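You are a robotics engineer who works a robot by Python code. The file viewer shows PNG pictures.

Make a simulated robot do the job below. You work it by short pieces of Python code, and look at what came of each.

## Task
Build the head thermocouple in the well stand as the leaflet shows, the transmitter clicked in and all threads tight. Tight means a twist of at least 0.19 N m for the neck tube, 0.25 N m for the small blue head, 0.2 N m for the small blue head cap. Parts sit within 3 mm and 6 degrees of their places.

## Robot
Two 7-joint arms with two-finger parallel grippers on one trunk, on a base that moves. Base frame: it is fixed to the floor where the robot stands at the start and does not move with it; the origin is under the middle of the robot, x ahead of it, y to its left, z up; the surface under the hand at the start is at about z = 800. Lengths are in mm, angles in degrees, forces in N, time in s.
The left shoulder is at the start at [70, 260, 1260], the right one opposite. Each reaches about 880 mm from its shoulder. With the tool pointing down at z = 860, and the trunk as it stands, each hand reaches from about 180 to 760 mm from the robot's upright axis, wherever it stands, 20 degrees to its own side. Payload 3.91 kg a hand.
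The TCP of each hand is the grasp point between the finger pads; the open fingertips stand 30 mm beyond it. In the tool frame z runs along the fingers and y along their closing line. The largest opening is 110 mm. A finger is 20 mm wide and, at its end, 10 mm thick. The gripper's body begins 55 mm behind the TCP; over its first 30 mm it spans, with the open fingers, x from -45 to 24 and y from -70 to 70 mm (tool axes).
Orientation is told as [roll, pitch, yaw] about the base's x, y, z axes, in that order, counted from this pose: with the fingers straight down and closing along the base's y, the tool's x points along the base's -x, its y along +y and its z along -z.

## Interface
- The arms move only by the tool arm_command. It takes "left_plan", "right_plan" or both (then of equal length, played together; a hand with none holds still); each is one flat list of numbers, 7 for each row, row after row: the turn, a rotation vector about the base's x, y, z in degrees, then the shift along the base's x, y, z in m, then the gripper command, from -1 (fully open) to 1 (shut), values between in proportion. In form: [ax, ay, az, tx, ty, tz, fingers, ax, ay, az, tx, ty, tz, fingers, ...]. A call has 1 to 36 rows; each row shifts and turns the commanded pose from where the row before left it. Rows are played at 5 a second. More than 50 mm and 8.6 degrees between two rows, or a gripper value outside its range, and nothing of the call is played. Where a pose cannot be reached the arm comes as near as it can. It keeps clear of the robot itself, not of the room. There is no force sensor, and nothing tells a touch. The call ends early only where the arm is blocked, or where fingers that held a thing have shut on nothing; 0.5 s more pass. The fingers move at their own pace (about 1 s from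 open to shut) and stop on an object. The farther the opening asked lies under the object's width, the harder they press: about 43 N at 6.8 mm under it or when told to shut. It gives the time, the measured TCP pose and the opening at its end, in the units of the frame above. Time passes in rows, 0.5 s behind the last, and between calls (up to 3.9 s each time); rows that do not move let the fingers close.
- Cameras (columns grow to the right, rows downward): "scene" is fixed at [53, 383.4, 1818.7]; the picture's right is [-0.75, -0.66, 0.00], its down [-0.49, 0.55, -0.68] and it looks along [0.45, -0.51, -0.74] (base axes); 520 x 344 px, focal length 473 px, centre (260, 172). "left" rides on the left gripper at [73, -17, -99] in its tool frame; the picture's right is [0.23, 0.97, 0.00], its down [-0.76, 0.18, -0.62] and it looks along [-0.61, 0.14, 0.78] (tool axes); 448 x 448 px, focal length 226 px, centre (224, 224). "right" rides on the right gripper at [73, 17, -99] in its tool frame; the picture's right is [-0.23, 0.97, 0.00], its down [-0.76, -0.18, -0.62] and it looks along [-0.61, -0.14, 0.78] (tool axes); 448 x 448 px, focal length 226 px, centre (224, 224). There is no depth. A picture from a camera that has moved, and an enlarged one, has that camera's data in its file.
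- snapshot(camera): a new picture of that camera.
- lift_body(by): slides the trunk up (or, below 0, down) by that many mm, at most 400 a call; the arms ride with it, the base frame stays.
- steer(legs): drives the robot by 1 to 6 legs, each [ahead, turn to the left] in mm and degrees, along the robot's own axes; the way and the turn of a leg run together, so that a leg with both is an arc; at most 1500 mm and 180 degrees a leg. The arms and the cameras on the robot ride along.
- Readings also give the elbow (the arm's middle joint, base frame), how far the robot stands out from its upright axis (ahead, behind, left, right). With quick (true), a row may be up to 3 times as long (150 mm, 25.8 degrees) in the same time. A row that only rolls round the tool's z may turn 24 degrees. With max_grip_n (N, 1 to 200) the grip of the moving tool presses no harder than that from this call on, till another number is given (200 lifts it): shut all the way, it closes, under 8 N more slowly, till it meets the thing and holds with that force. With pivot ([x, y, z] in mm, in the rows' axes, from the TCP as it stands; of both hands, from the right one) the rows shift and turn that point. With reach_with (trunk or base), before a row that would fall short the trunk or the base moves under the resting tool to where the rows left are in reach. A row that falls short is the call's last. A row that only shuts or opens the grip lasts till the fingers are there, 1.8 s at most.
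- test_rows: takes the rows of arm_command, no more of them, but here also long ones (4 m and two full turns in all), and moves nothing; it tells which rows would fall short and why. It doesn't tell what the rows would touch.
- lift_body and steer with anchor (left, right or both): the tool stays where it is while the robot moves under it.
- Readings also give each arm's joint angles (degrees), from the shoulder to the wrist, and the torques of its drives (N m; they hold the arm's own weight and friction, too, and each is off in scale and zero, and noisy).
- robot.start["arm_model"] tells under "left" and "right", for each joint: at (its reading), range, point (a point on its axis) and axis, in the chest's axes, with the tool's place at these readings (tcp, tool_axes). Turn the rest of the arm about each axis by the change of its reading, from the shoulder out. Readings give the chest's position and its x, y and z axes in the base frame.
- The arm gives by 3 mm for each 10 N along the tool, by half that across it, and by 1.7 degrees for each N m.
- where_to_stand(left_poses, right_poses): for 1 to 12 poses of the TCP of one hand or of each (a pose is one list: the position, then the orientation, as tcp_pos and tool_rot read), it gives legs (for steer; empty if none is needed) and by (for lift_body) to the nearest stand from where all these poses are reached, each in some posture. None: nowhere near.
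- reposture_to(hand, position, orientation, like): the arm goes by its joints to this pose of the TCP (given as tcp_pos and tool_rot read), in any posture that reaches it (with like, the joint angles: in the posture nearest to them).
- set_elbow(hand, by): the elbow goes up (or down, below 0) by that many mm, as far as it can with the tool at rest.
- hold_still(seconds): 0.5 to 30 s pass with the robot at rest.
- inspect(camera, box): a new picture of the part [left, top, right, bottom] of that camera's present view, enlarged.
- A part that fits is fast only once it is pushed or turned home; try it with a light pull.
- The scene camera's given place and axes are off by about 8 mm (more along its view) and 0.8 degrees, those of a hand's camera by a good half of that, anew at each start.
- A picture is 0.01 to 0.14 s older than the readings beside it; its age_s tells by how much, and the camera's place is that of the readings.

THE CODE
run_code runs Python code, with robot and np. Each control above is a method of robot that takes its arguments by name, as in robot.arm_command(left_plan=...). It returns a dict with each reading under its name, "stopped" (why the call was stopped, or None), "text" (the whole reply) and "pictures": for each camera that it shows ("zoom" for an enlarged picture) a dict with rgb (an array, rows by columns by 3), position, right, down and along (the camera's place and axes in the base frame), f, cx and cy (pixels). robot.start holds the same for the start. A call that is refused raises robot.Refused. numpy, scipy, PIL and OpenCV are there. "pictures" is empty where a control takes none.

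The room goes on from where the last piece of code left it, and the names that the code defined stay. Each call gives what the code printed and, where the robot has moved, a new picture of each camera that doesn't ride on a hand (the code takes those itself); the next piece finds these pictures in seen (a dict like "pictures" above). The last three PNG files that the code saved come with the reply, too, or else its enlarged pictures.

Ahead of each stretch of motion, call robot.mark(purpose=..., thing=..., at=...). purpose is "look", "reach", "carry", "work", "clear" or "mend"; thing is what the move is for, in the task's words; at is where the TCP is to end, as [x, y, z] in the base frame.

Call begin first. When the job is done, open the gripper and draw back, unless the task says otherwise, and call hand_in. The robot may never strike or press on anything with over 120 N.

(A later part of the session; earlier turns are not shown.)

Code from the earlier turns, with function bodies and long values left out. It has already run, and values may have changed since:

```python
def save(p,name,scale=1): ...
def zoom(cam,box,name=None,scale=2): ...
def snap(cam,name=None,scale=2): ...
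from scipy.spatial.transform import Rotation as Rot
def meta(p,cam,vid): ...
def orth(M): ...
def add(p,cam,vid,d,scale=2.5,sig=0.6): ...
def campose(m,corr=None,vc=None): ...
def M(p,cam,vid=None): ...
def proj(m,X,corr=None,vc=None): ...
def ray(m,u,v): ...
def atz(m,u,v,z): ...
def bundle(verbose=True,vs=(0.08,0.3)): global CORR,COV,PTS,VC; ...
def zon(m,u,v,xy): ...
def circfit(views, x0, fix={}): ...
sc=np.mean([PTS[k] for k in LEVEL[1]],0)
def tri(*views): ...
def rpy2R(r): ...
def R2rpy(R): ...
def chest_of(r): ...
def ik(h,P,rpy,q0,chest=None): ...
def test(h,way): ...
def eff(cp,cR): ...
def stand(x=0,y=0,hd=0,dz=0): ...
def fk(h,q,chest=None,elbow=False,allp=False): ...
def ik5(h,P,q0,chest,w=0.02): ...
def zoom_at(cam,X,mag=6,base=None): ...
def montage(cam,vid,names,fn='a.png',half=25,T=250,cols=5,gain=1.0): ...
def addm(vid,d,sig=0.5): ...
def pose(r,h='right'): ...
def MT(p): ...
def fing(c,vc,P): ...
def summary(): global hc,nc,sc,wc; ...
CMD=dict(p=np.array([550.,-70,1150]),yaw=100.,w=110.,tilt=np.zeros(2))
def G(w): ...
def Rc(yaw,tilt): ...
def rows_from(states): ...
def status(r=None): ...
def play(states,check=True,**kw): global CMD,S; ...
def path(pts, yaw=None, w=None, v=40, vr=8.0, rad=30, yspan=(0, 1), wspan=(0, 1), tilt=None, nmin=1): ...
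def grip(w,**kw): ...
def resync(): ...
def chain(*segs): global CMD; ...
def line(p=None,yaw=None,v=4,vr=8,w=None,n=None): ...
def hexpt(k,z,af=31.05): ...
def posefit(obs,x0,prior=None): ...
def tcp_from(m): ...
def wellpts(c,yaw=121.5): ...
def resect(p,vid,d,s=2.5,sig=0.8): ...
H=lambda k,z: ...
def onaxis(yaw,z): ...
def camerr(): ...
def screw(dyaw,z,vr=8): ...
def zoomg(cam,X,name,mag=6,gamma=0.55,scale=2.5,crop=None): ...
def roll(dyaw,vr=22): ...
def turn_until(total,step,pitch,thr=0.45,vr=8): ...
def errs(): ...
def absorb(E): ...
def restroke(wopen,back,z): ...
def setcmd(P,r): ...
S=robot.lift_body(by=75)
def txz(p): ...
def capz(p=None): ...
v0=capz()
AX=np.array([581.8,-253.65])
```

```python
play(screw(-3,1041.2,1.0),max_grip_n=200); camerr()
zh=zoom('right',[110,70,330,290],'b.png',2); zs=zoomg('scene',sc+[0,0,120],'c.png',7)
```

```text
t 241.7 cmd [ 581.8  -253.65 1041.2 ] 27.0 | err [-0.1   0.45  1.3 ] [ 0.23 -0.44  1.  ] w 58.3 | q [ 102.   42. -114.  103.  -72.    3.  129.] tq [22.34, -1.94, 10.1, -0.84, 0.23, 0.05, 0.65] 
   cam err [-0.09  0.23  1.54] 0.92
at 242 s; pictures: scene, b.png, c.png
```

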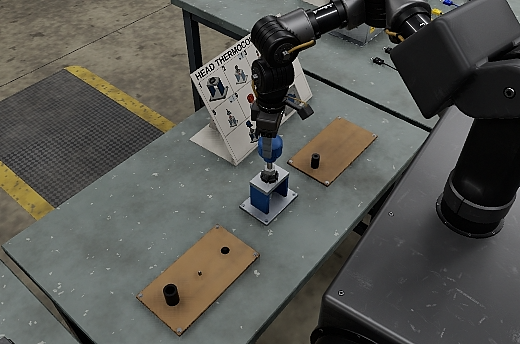

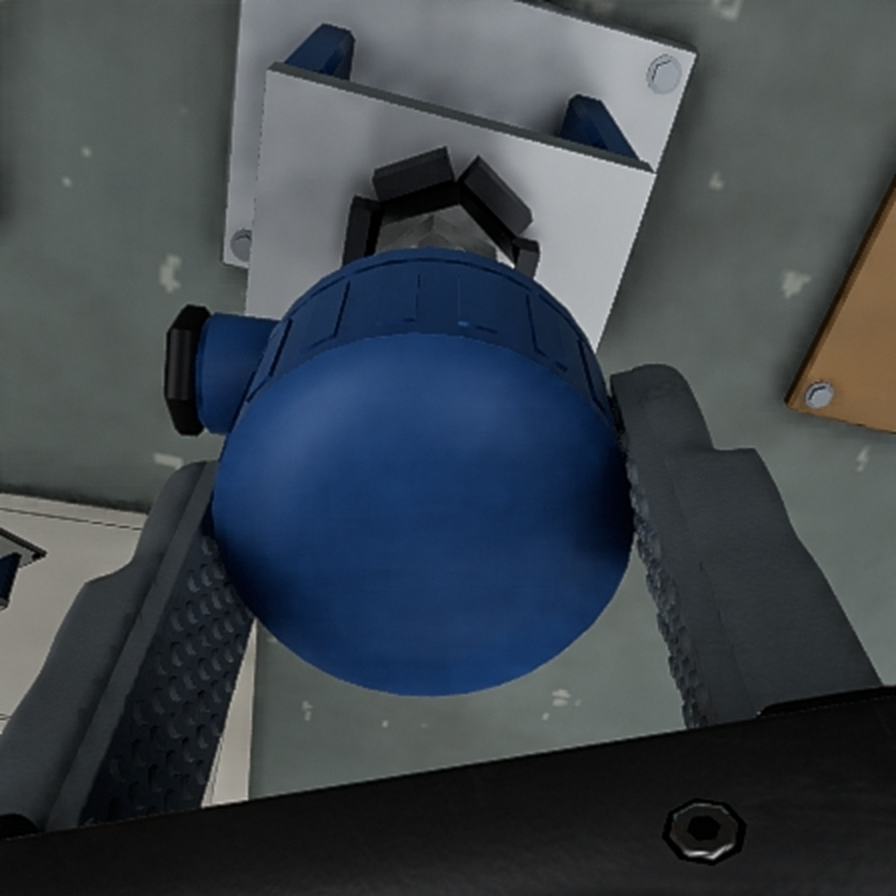

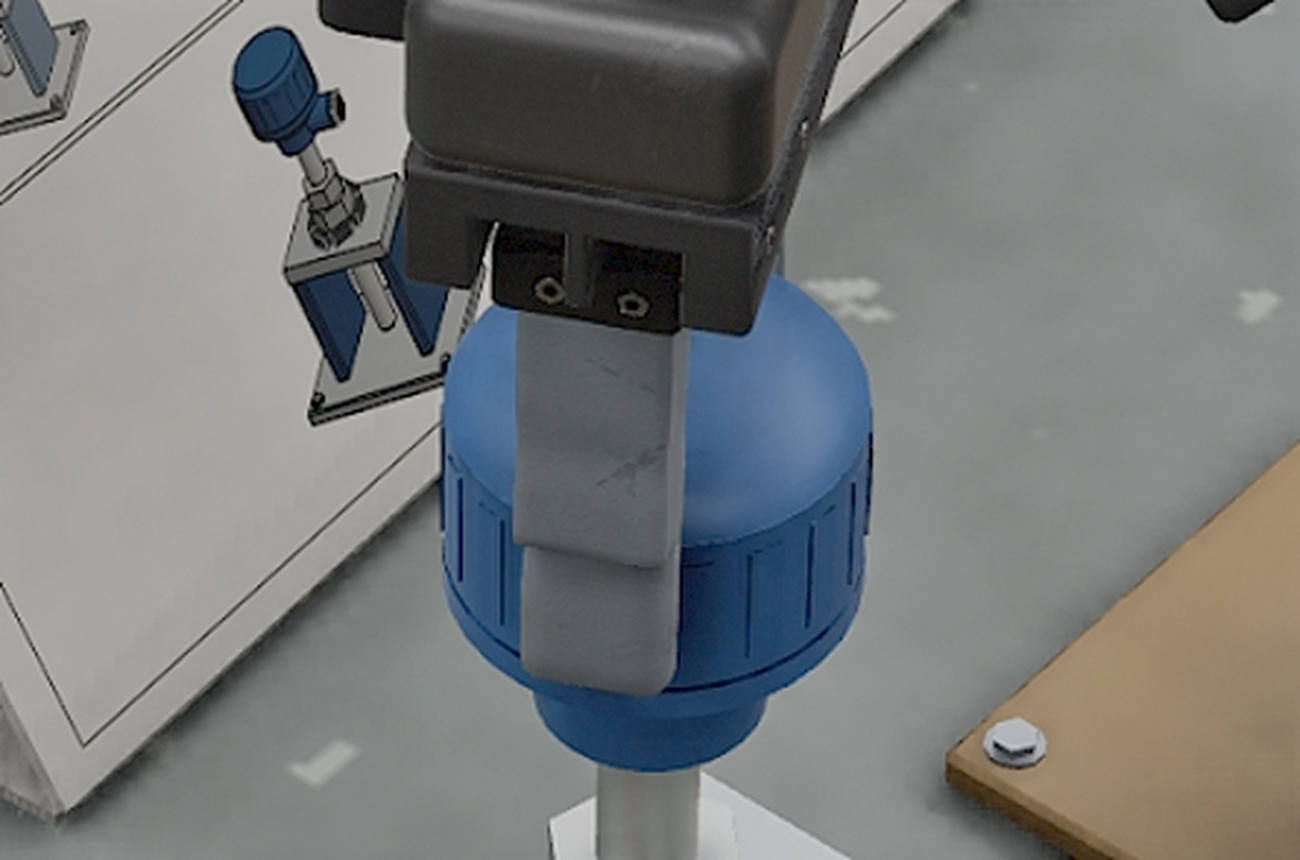

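```python
play(screw(-5,1041.0,1.25)); camerr()
zh=zoom('right',[110,70,330,290],'b.png',2); zs=zoomg('scene',sc+[0,0,120],'c.png',7)
```

```text
t 243.0 cmd [ 581.8  -253.65 1041.  ] 22.0 | err [-0.1   0.45  1.5 ] [ 0.06 -0.41  1.  ] w 58.3 | q [ 101.   42. -113.  103.  -72.    3.  134.] tq [22.42, -1.62, 10.04, -1.1, -0.01, 0.09, 0.66] 
   cam err [-1.01  0.12  0.89] 0.88
at 243 s; pictures: scene, b.png, c.png
```

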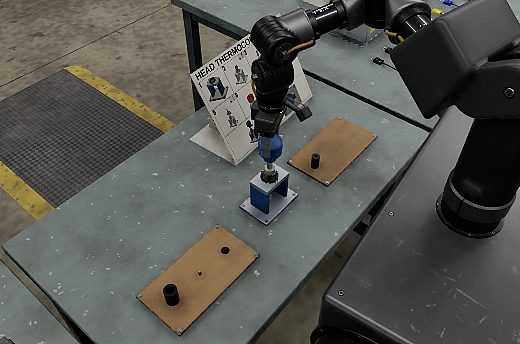

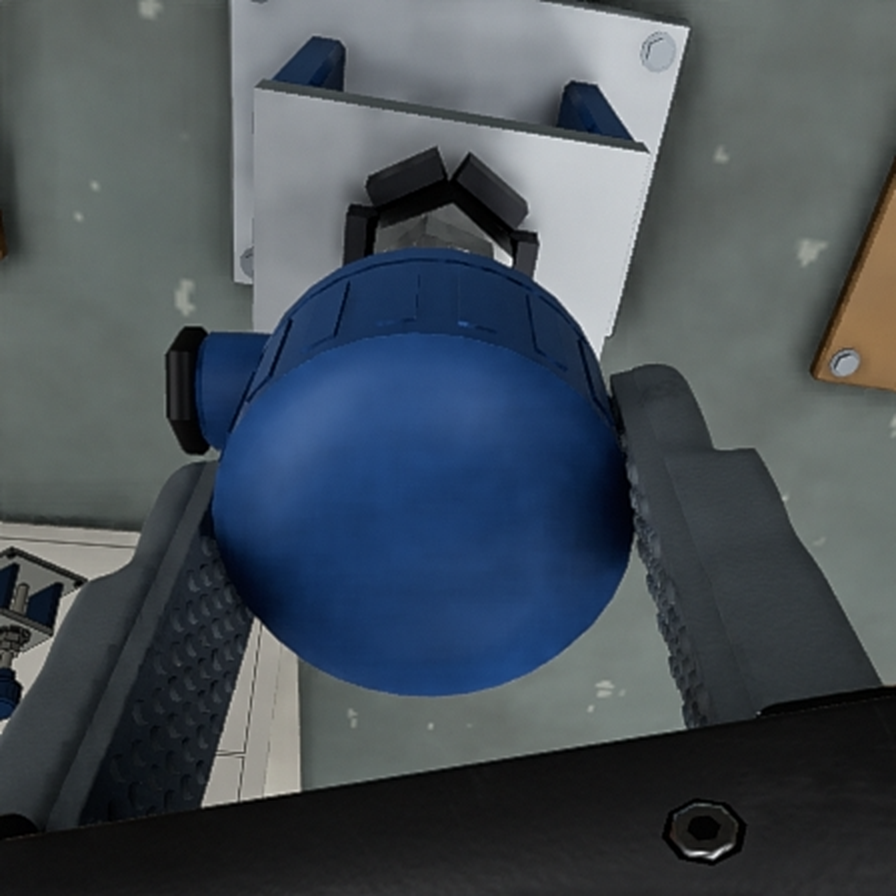

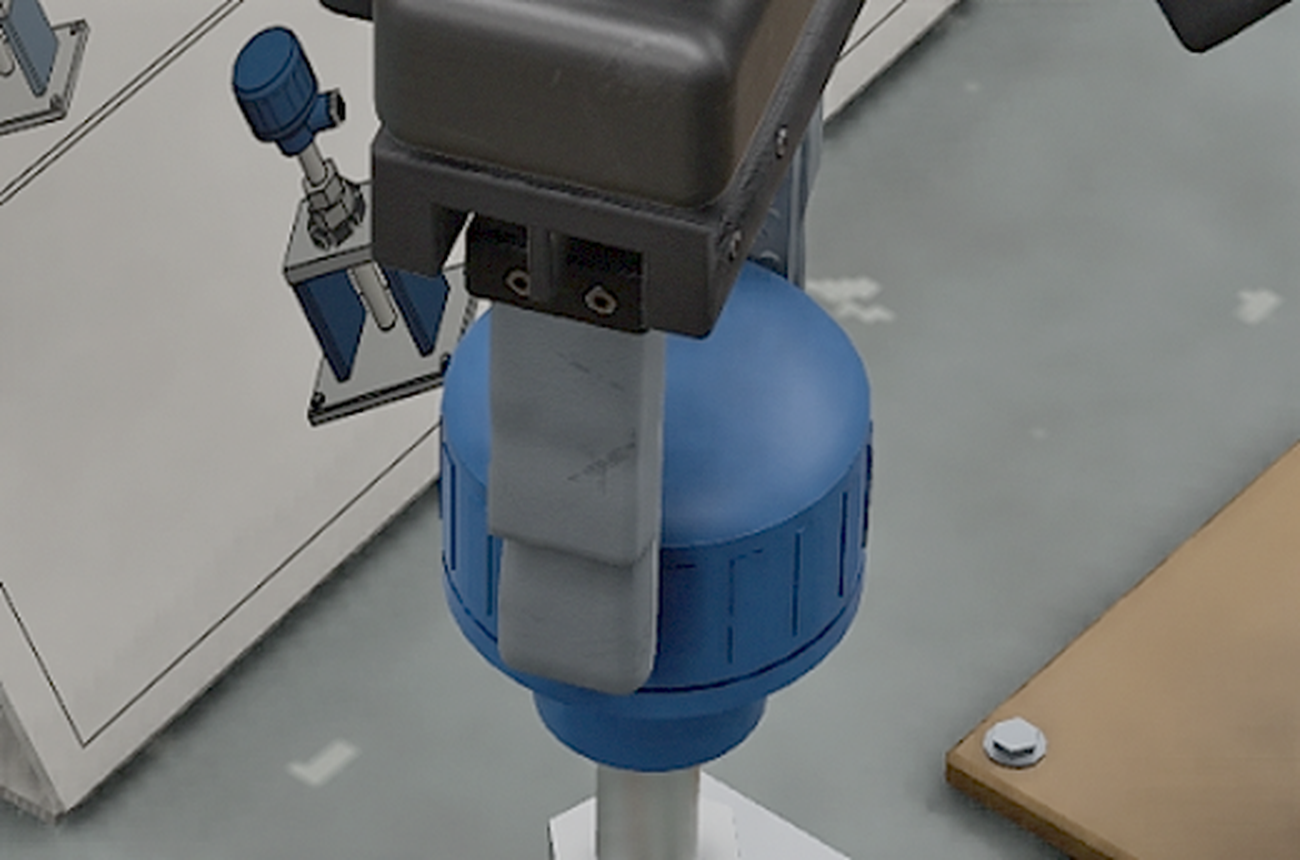

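```python
play(screw(-5,1040.9,1.25)); camerr()
zh=zoom('right',[110,70,330,290],'b.png',2); zs=zoomg('scene',sc+[0,0,120],'c.png',7)
```

```text
t 244.0 cmd [ 581.8  -253.65 1040.9 ] 17.0 | err [0.   0.35 1.6 ] [ 0.15 -0.48  1.4 ] w 58.3 | q [ 101.   42. -112.  103.  -73.    3.  138.] tq [23.44, -1.01, 10.38, -1.42, -0.01, -0.47, 0.7] 
   cam err [-0.07 -1.21  1.23] 1.34
at 244 s; pictures: scene, b.png, c.png
```

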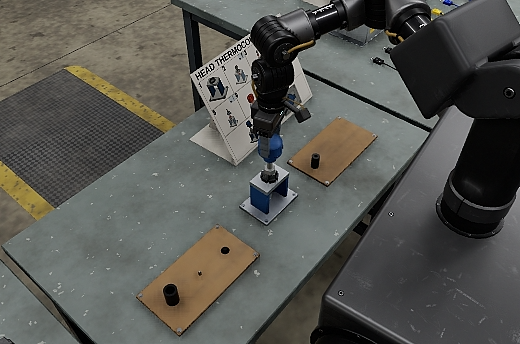

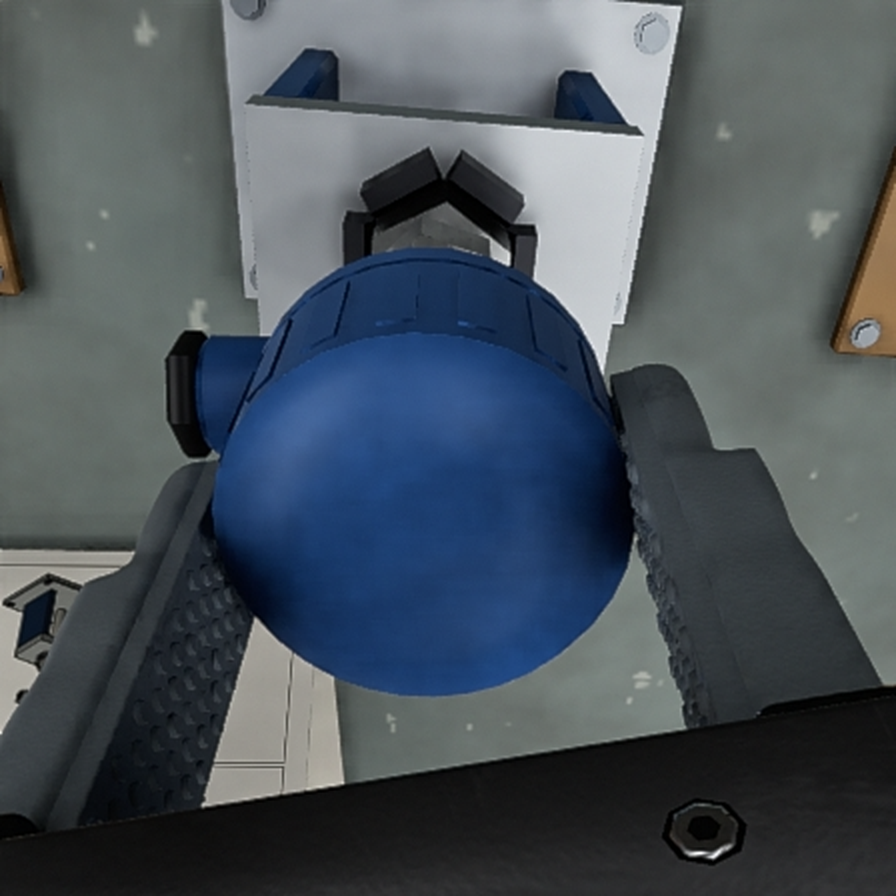

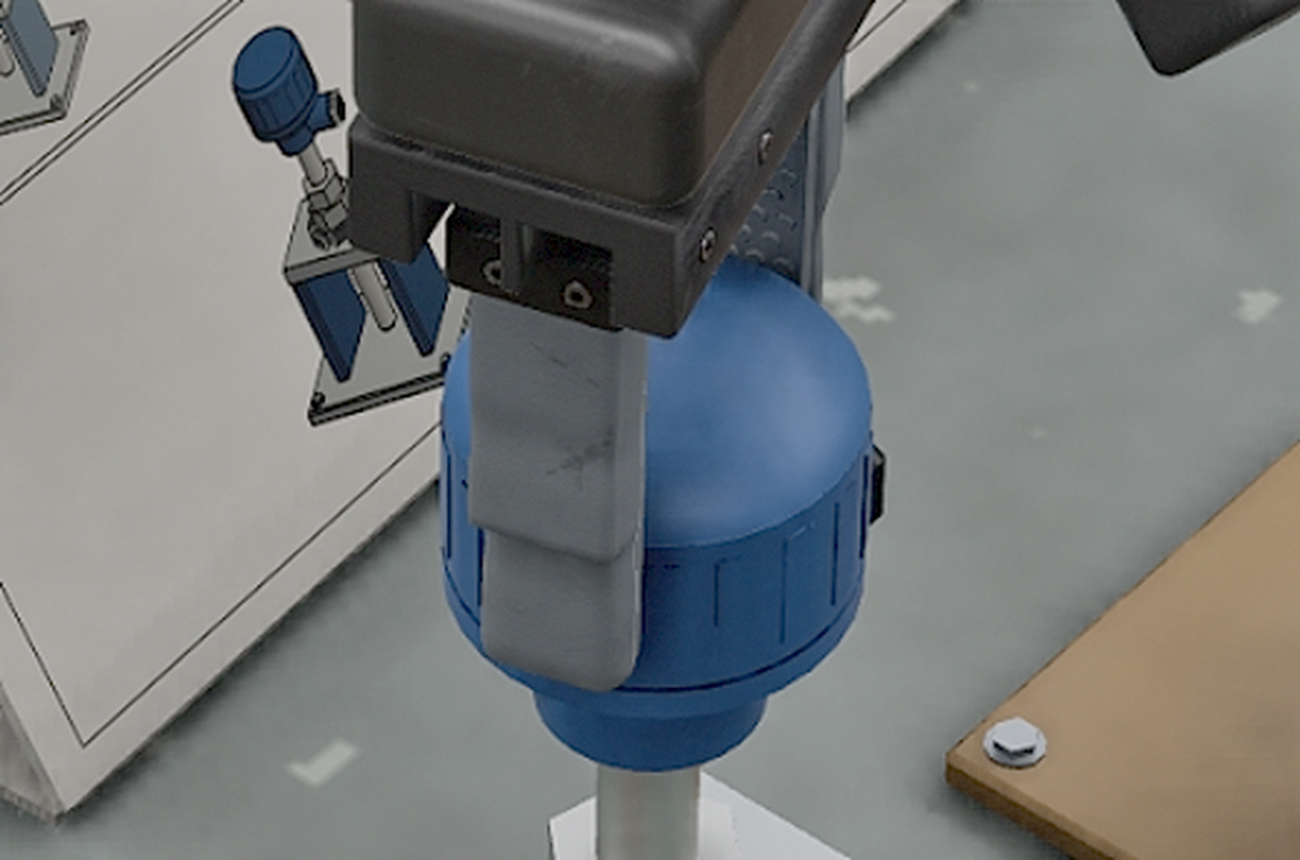

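```python
play(screw(-2.8,1040.9,1.0)); camerr()
zh=zoom('right',[110,70,330,290],'b.png',2); zs=zoomg('scene',sc+[0,0,120],'c.png',7)
```

```text
t 244.8 cmd [ 581.8  -253.65 1040.9 ] 14.2 | err [0.1  0.45 1.6 ] [ 0.05 -0.19  2.1 ] w 58.3 | q [ 101.   42. -112.  102.  -73.    3.  140.] tq [23.48, -1.27, 10.2, -1.72, -0.18, -0.11, 1.17] 
   cam err [-0.45 -0.45  1.1 ] 1.97
at 245 s; pictures: scene, b.png, c.png
```

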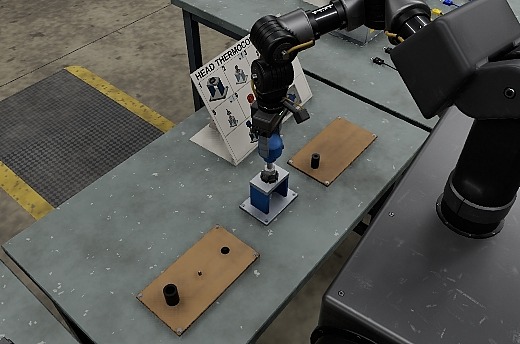

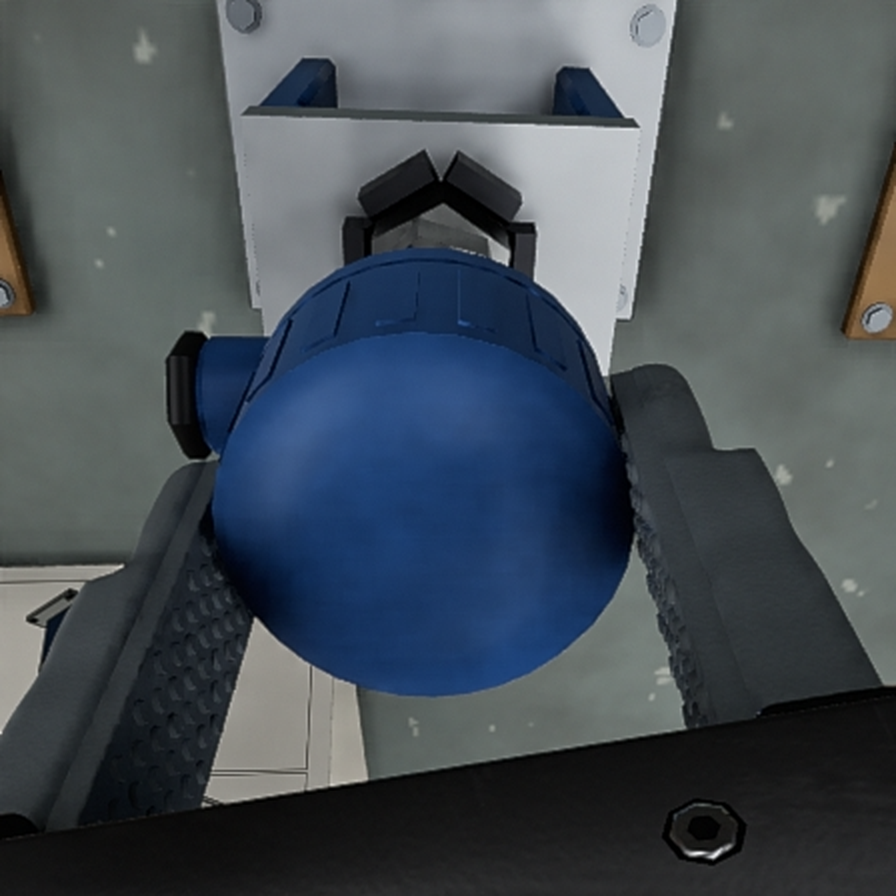

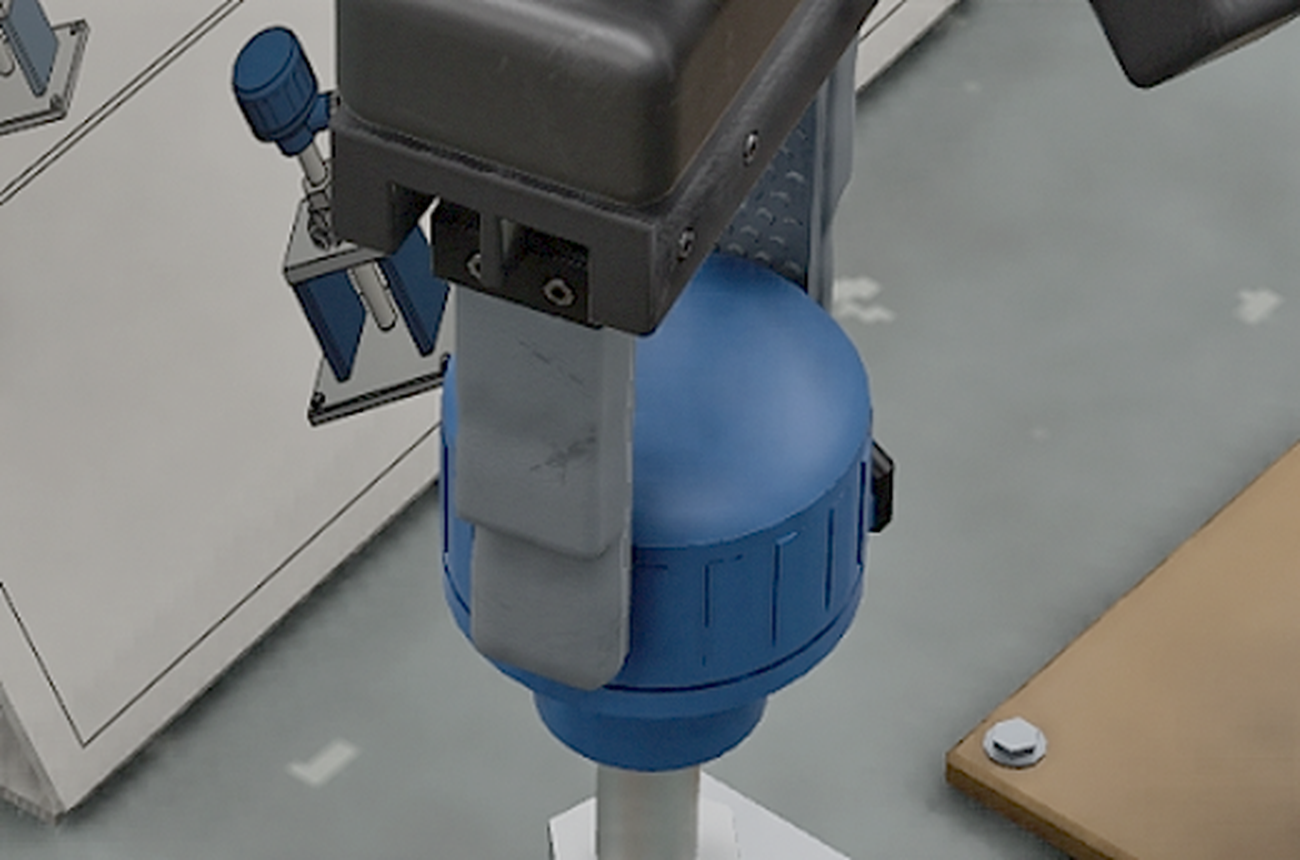

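```python
robot.mark(purpose='clear',thing='small blue head cap',at=[545,-290,1190])
play([dict(CMD,w=85,p=CMD['p']+[0,0,1.2],yaw=CMD['yaw']+1.2)],check=False)
x,y_=CMD['p'][:2]
play(path([[x,y_,1120],[545,-290,1190]],w=110,v=28,rad=30))
zh=zoom_at('right',np.array([*AX,1000]),3); save(zh,'b.png',2); zs=zoomg('scene',sc+[0,0,35],'c.png',3.2); p=snap('scene','a.png',2.5)
ms_=M(zs,'scene'); print(proj(ms_,np.array([581.9,-253.7,925.0])+Rot.from_euler('z',119.6,degrees=True).apply(hexpt(0,0)))*2.5,'cap sunk',(capz()-v0)/2.15)
```

```text
t 245.5 cmd [ 581.8  -253.65 1042.1 ] 15.4 | err [-1.2  -0.85  0.6 ] [ 0.2  -0.36  0.3 ] w 85.3 | q [ 101.   42. -112.  102.  -73.    3.  141.] tq [24.45, -2.0, 10.84, -0.94, 0.0, 0.03, 0.23] 
t 247.7 cmd [ 545. -290. 1190.] 15.4 | err [ 0.8  0.7 -1.1] [ 0.13 -0.48  0.5 ] w 108.3 | q [ 129.   47. -124.  114.  -75.   21.  144.] tq [20.59, -6.15, 10.23, -2.5, -0.04, 0.14, 0.09] 
[640.6 500.4] cap sunk 5.9953488372092965
at 248 s; pictures: scene, b.png, c.png, a.png
```

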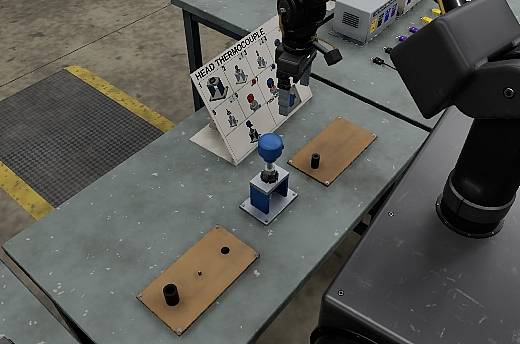

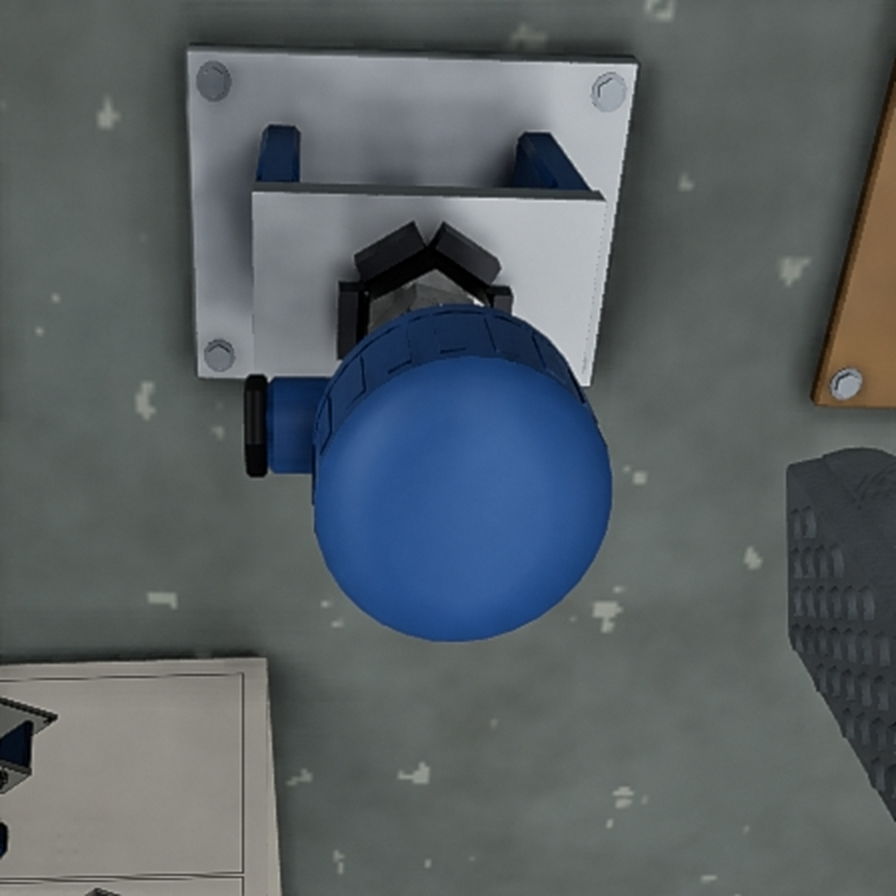

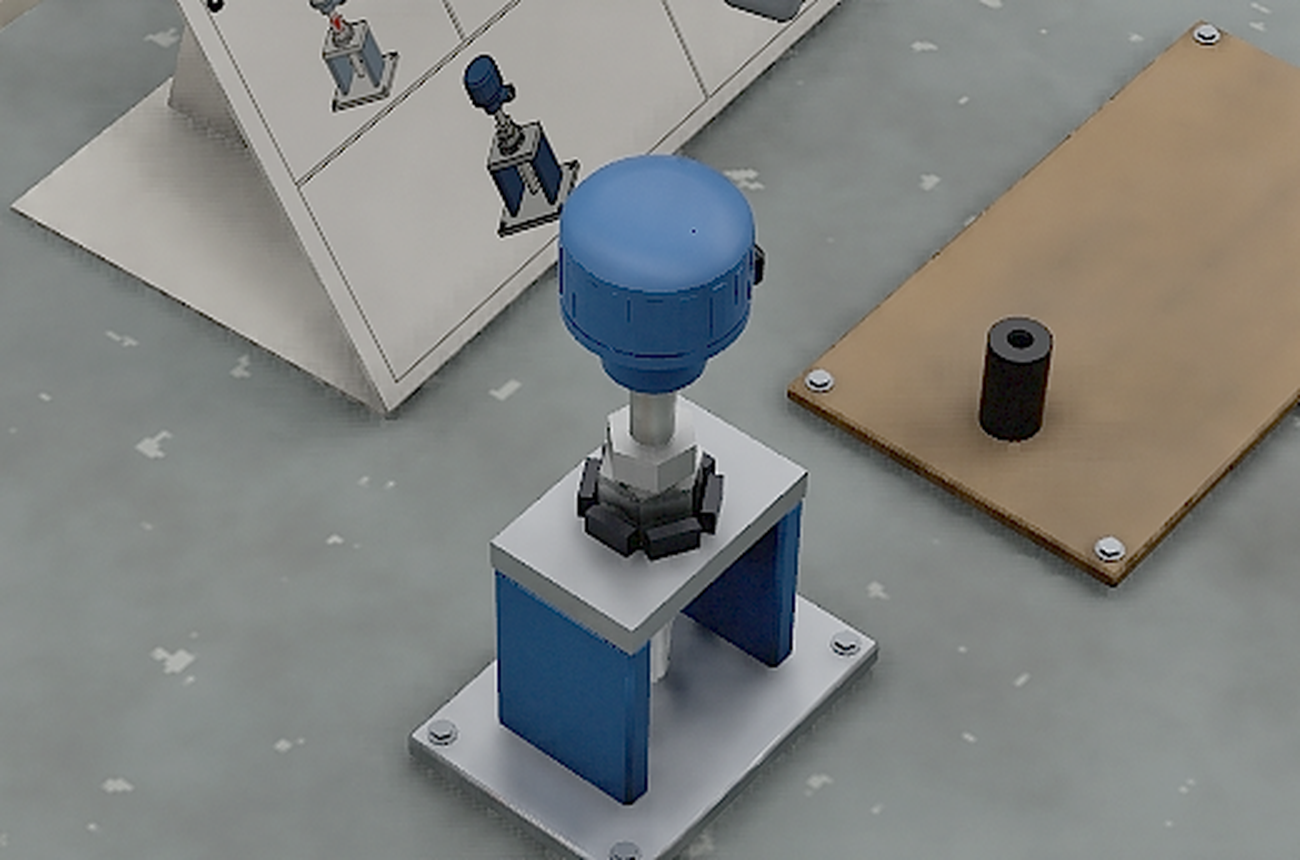

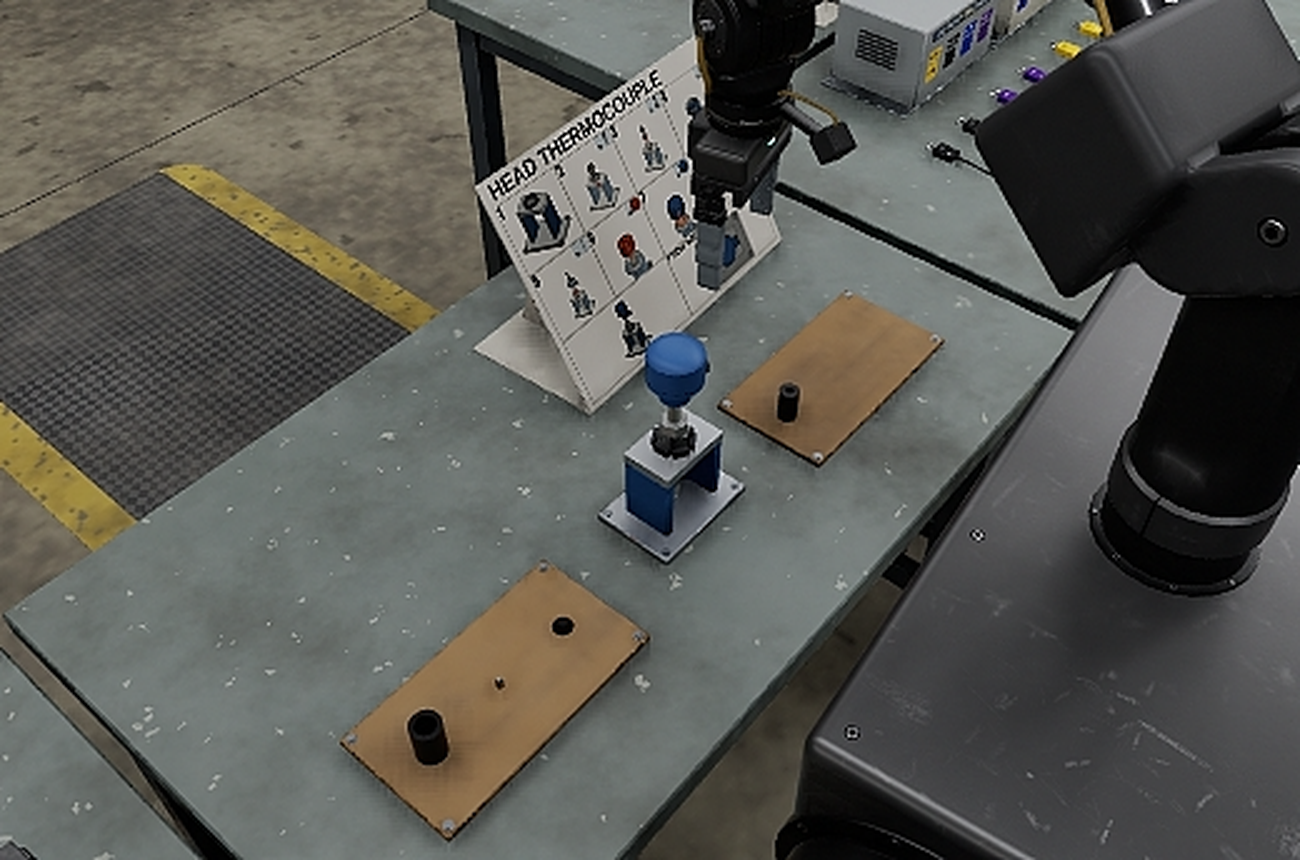

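Request:
hand_in()

```text
Handed in.
```

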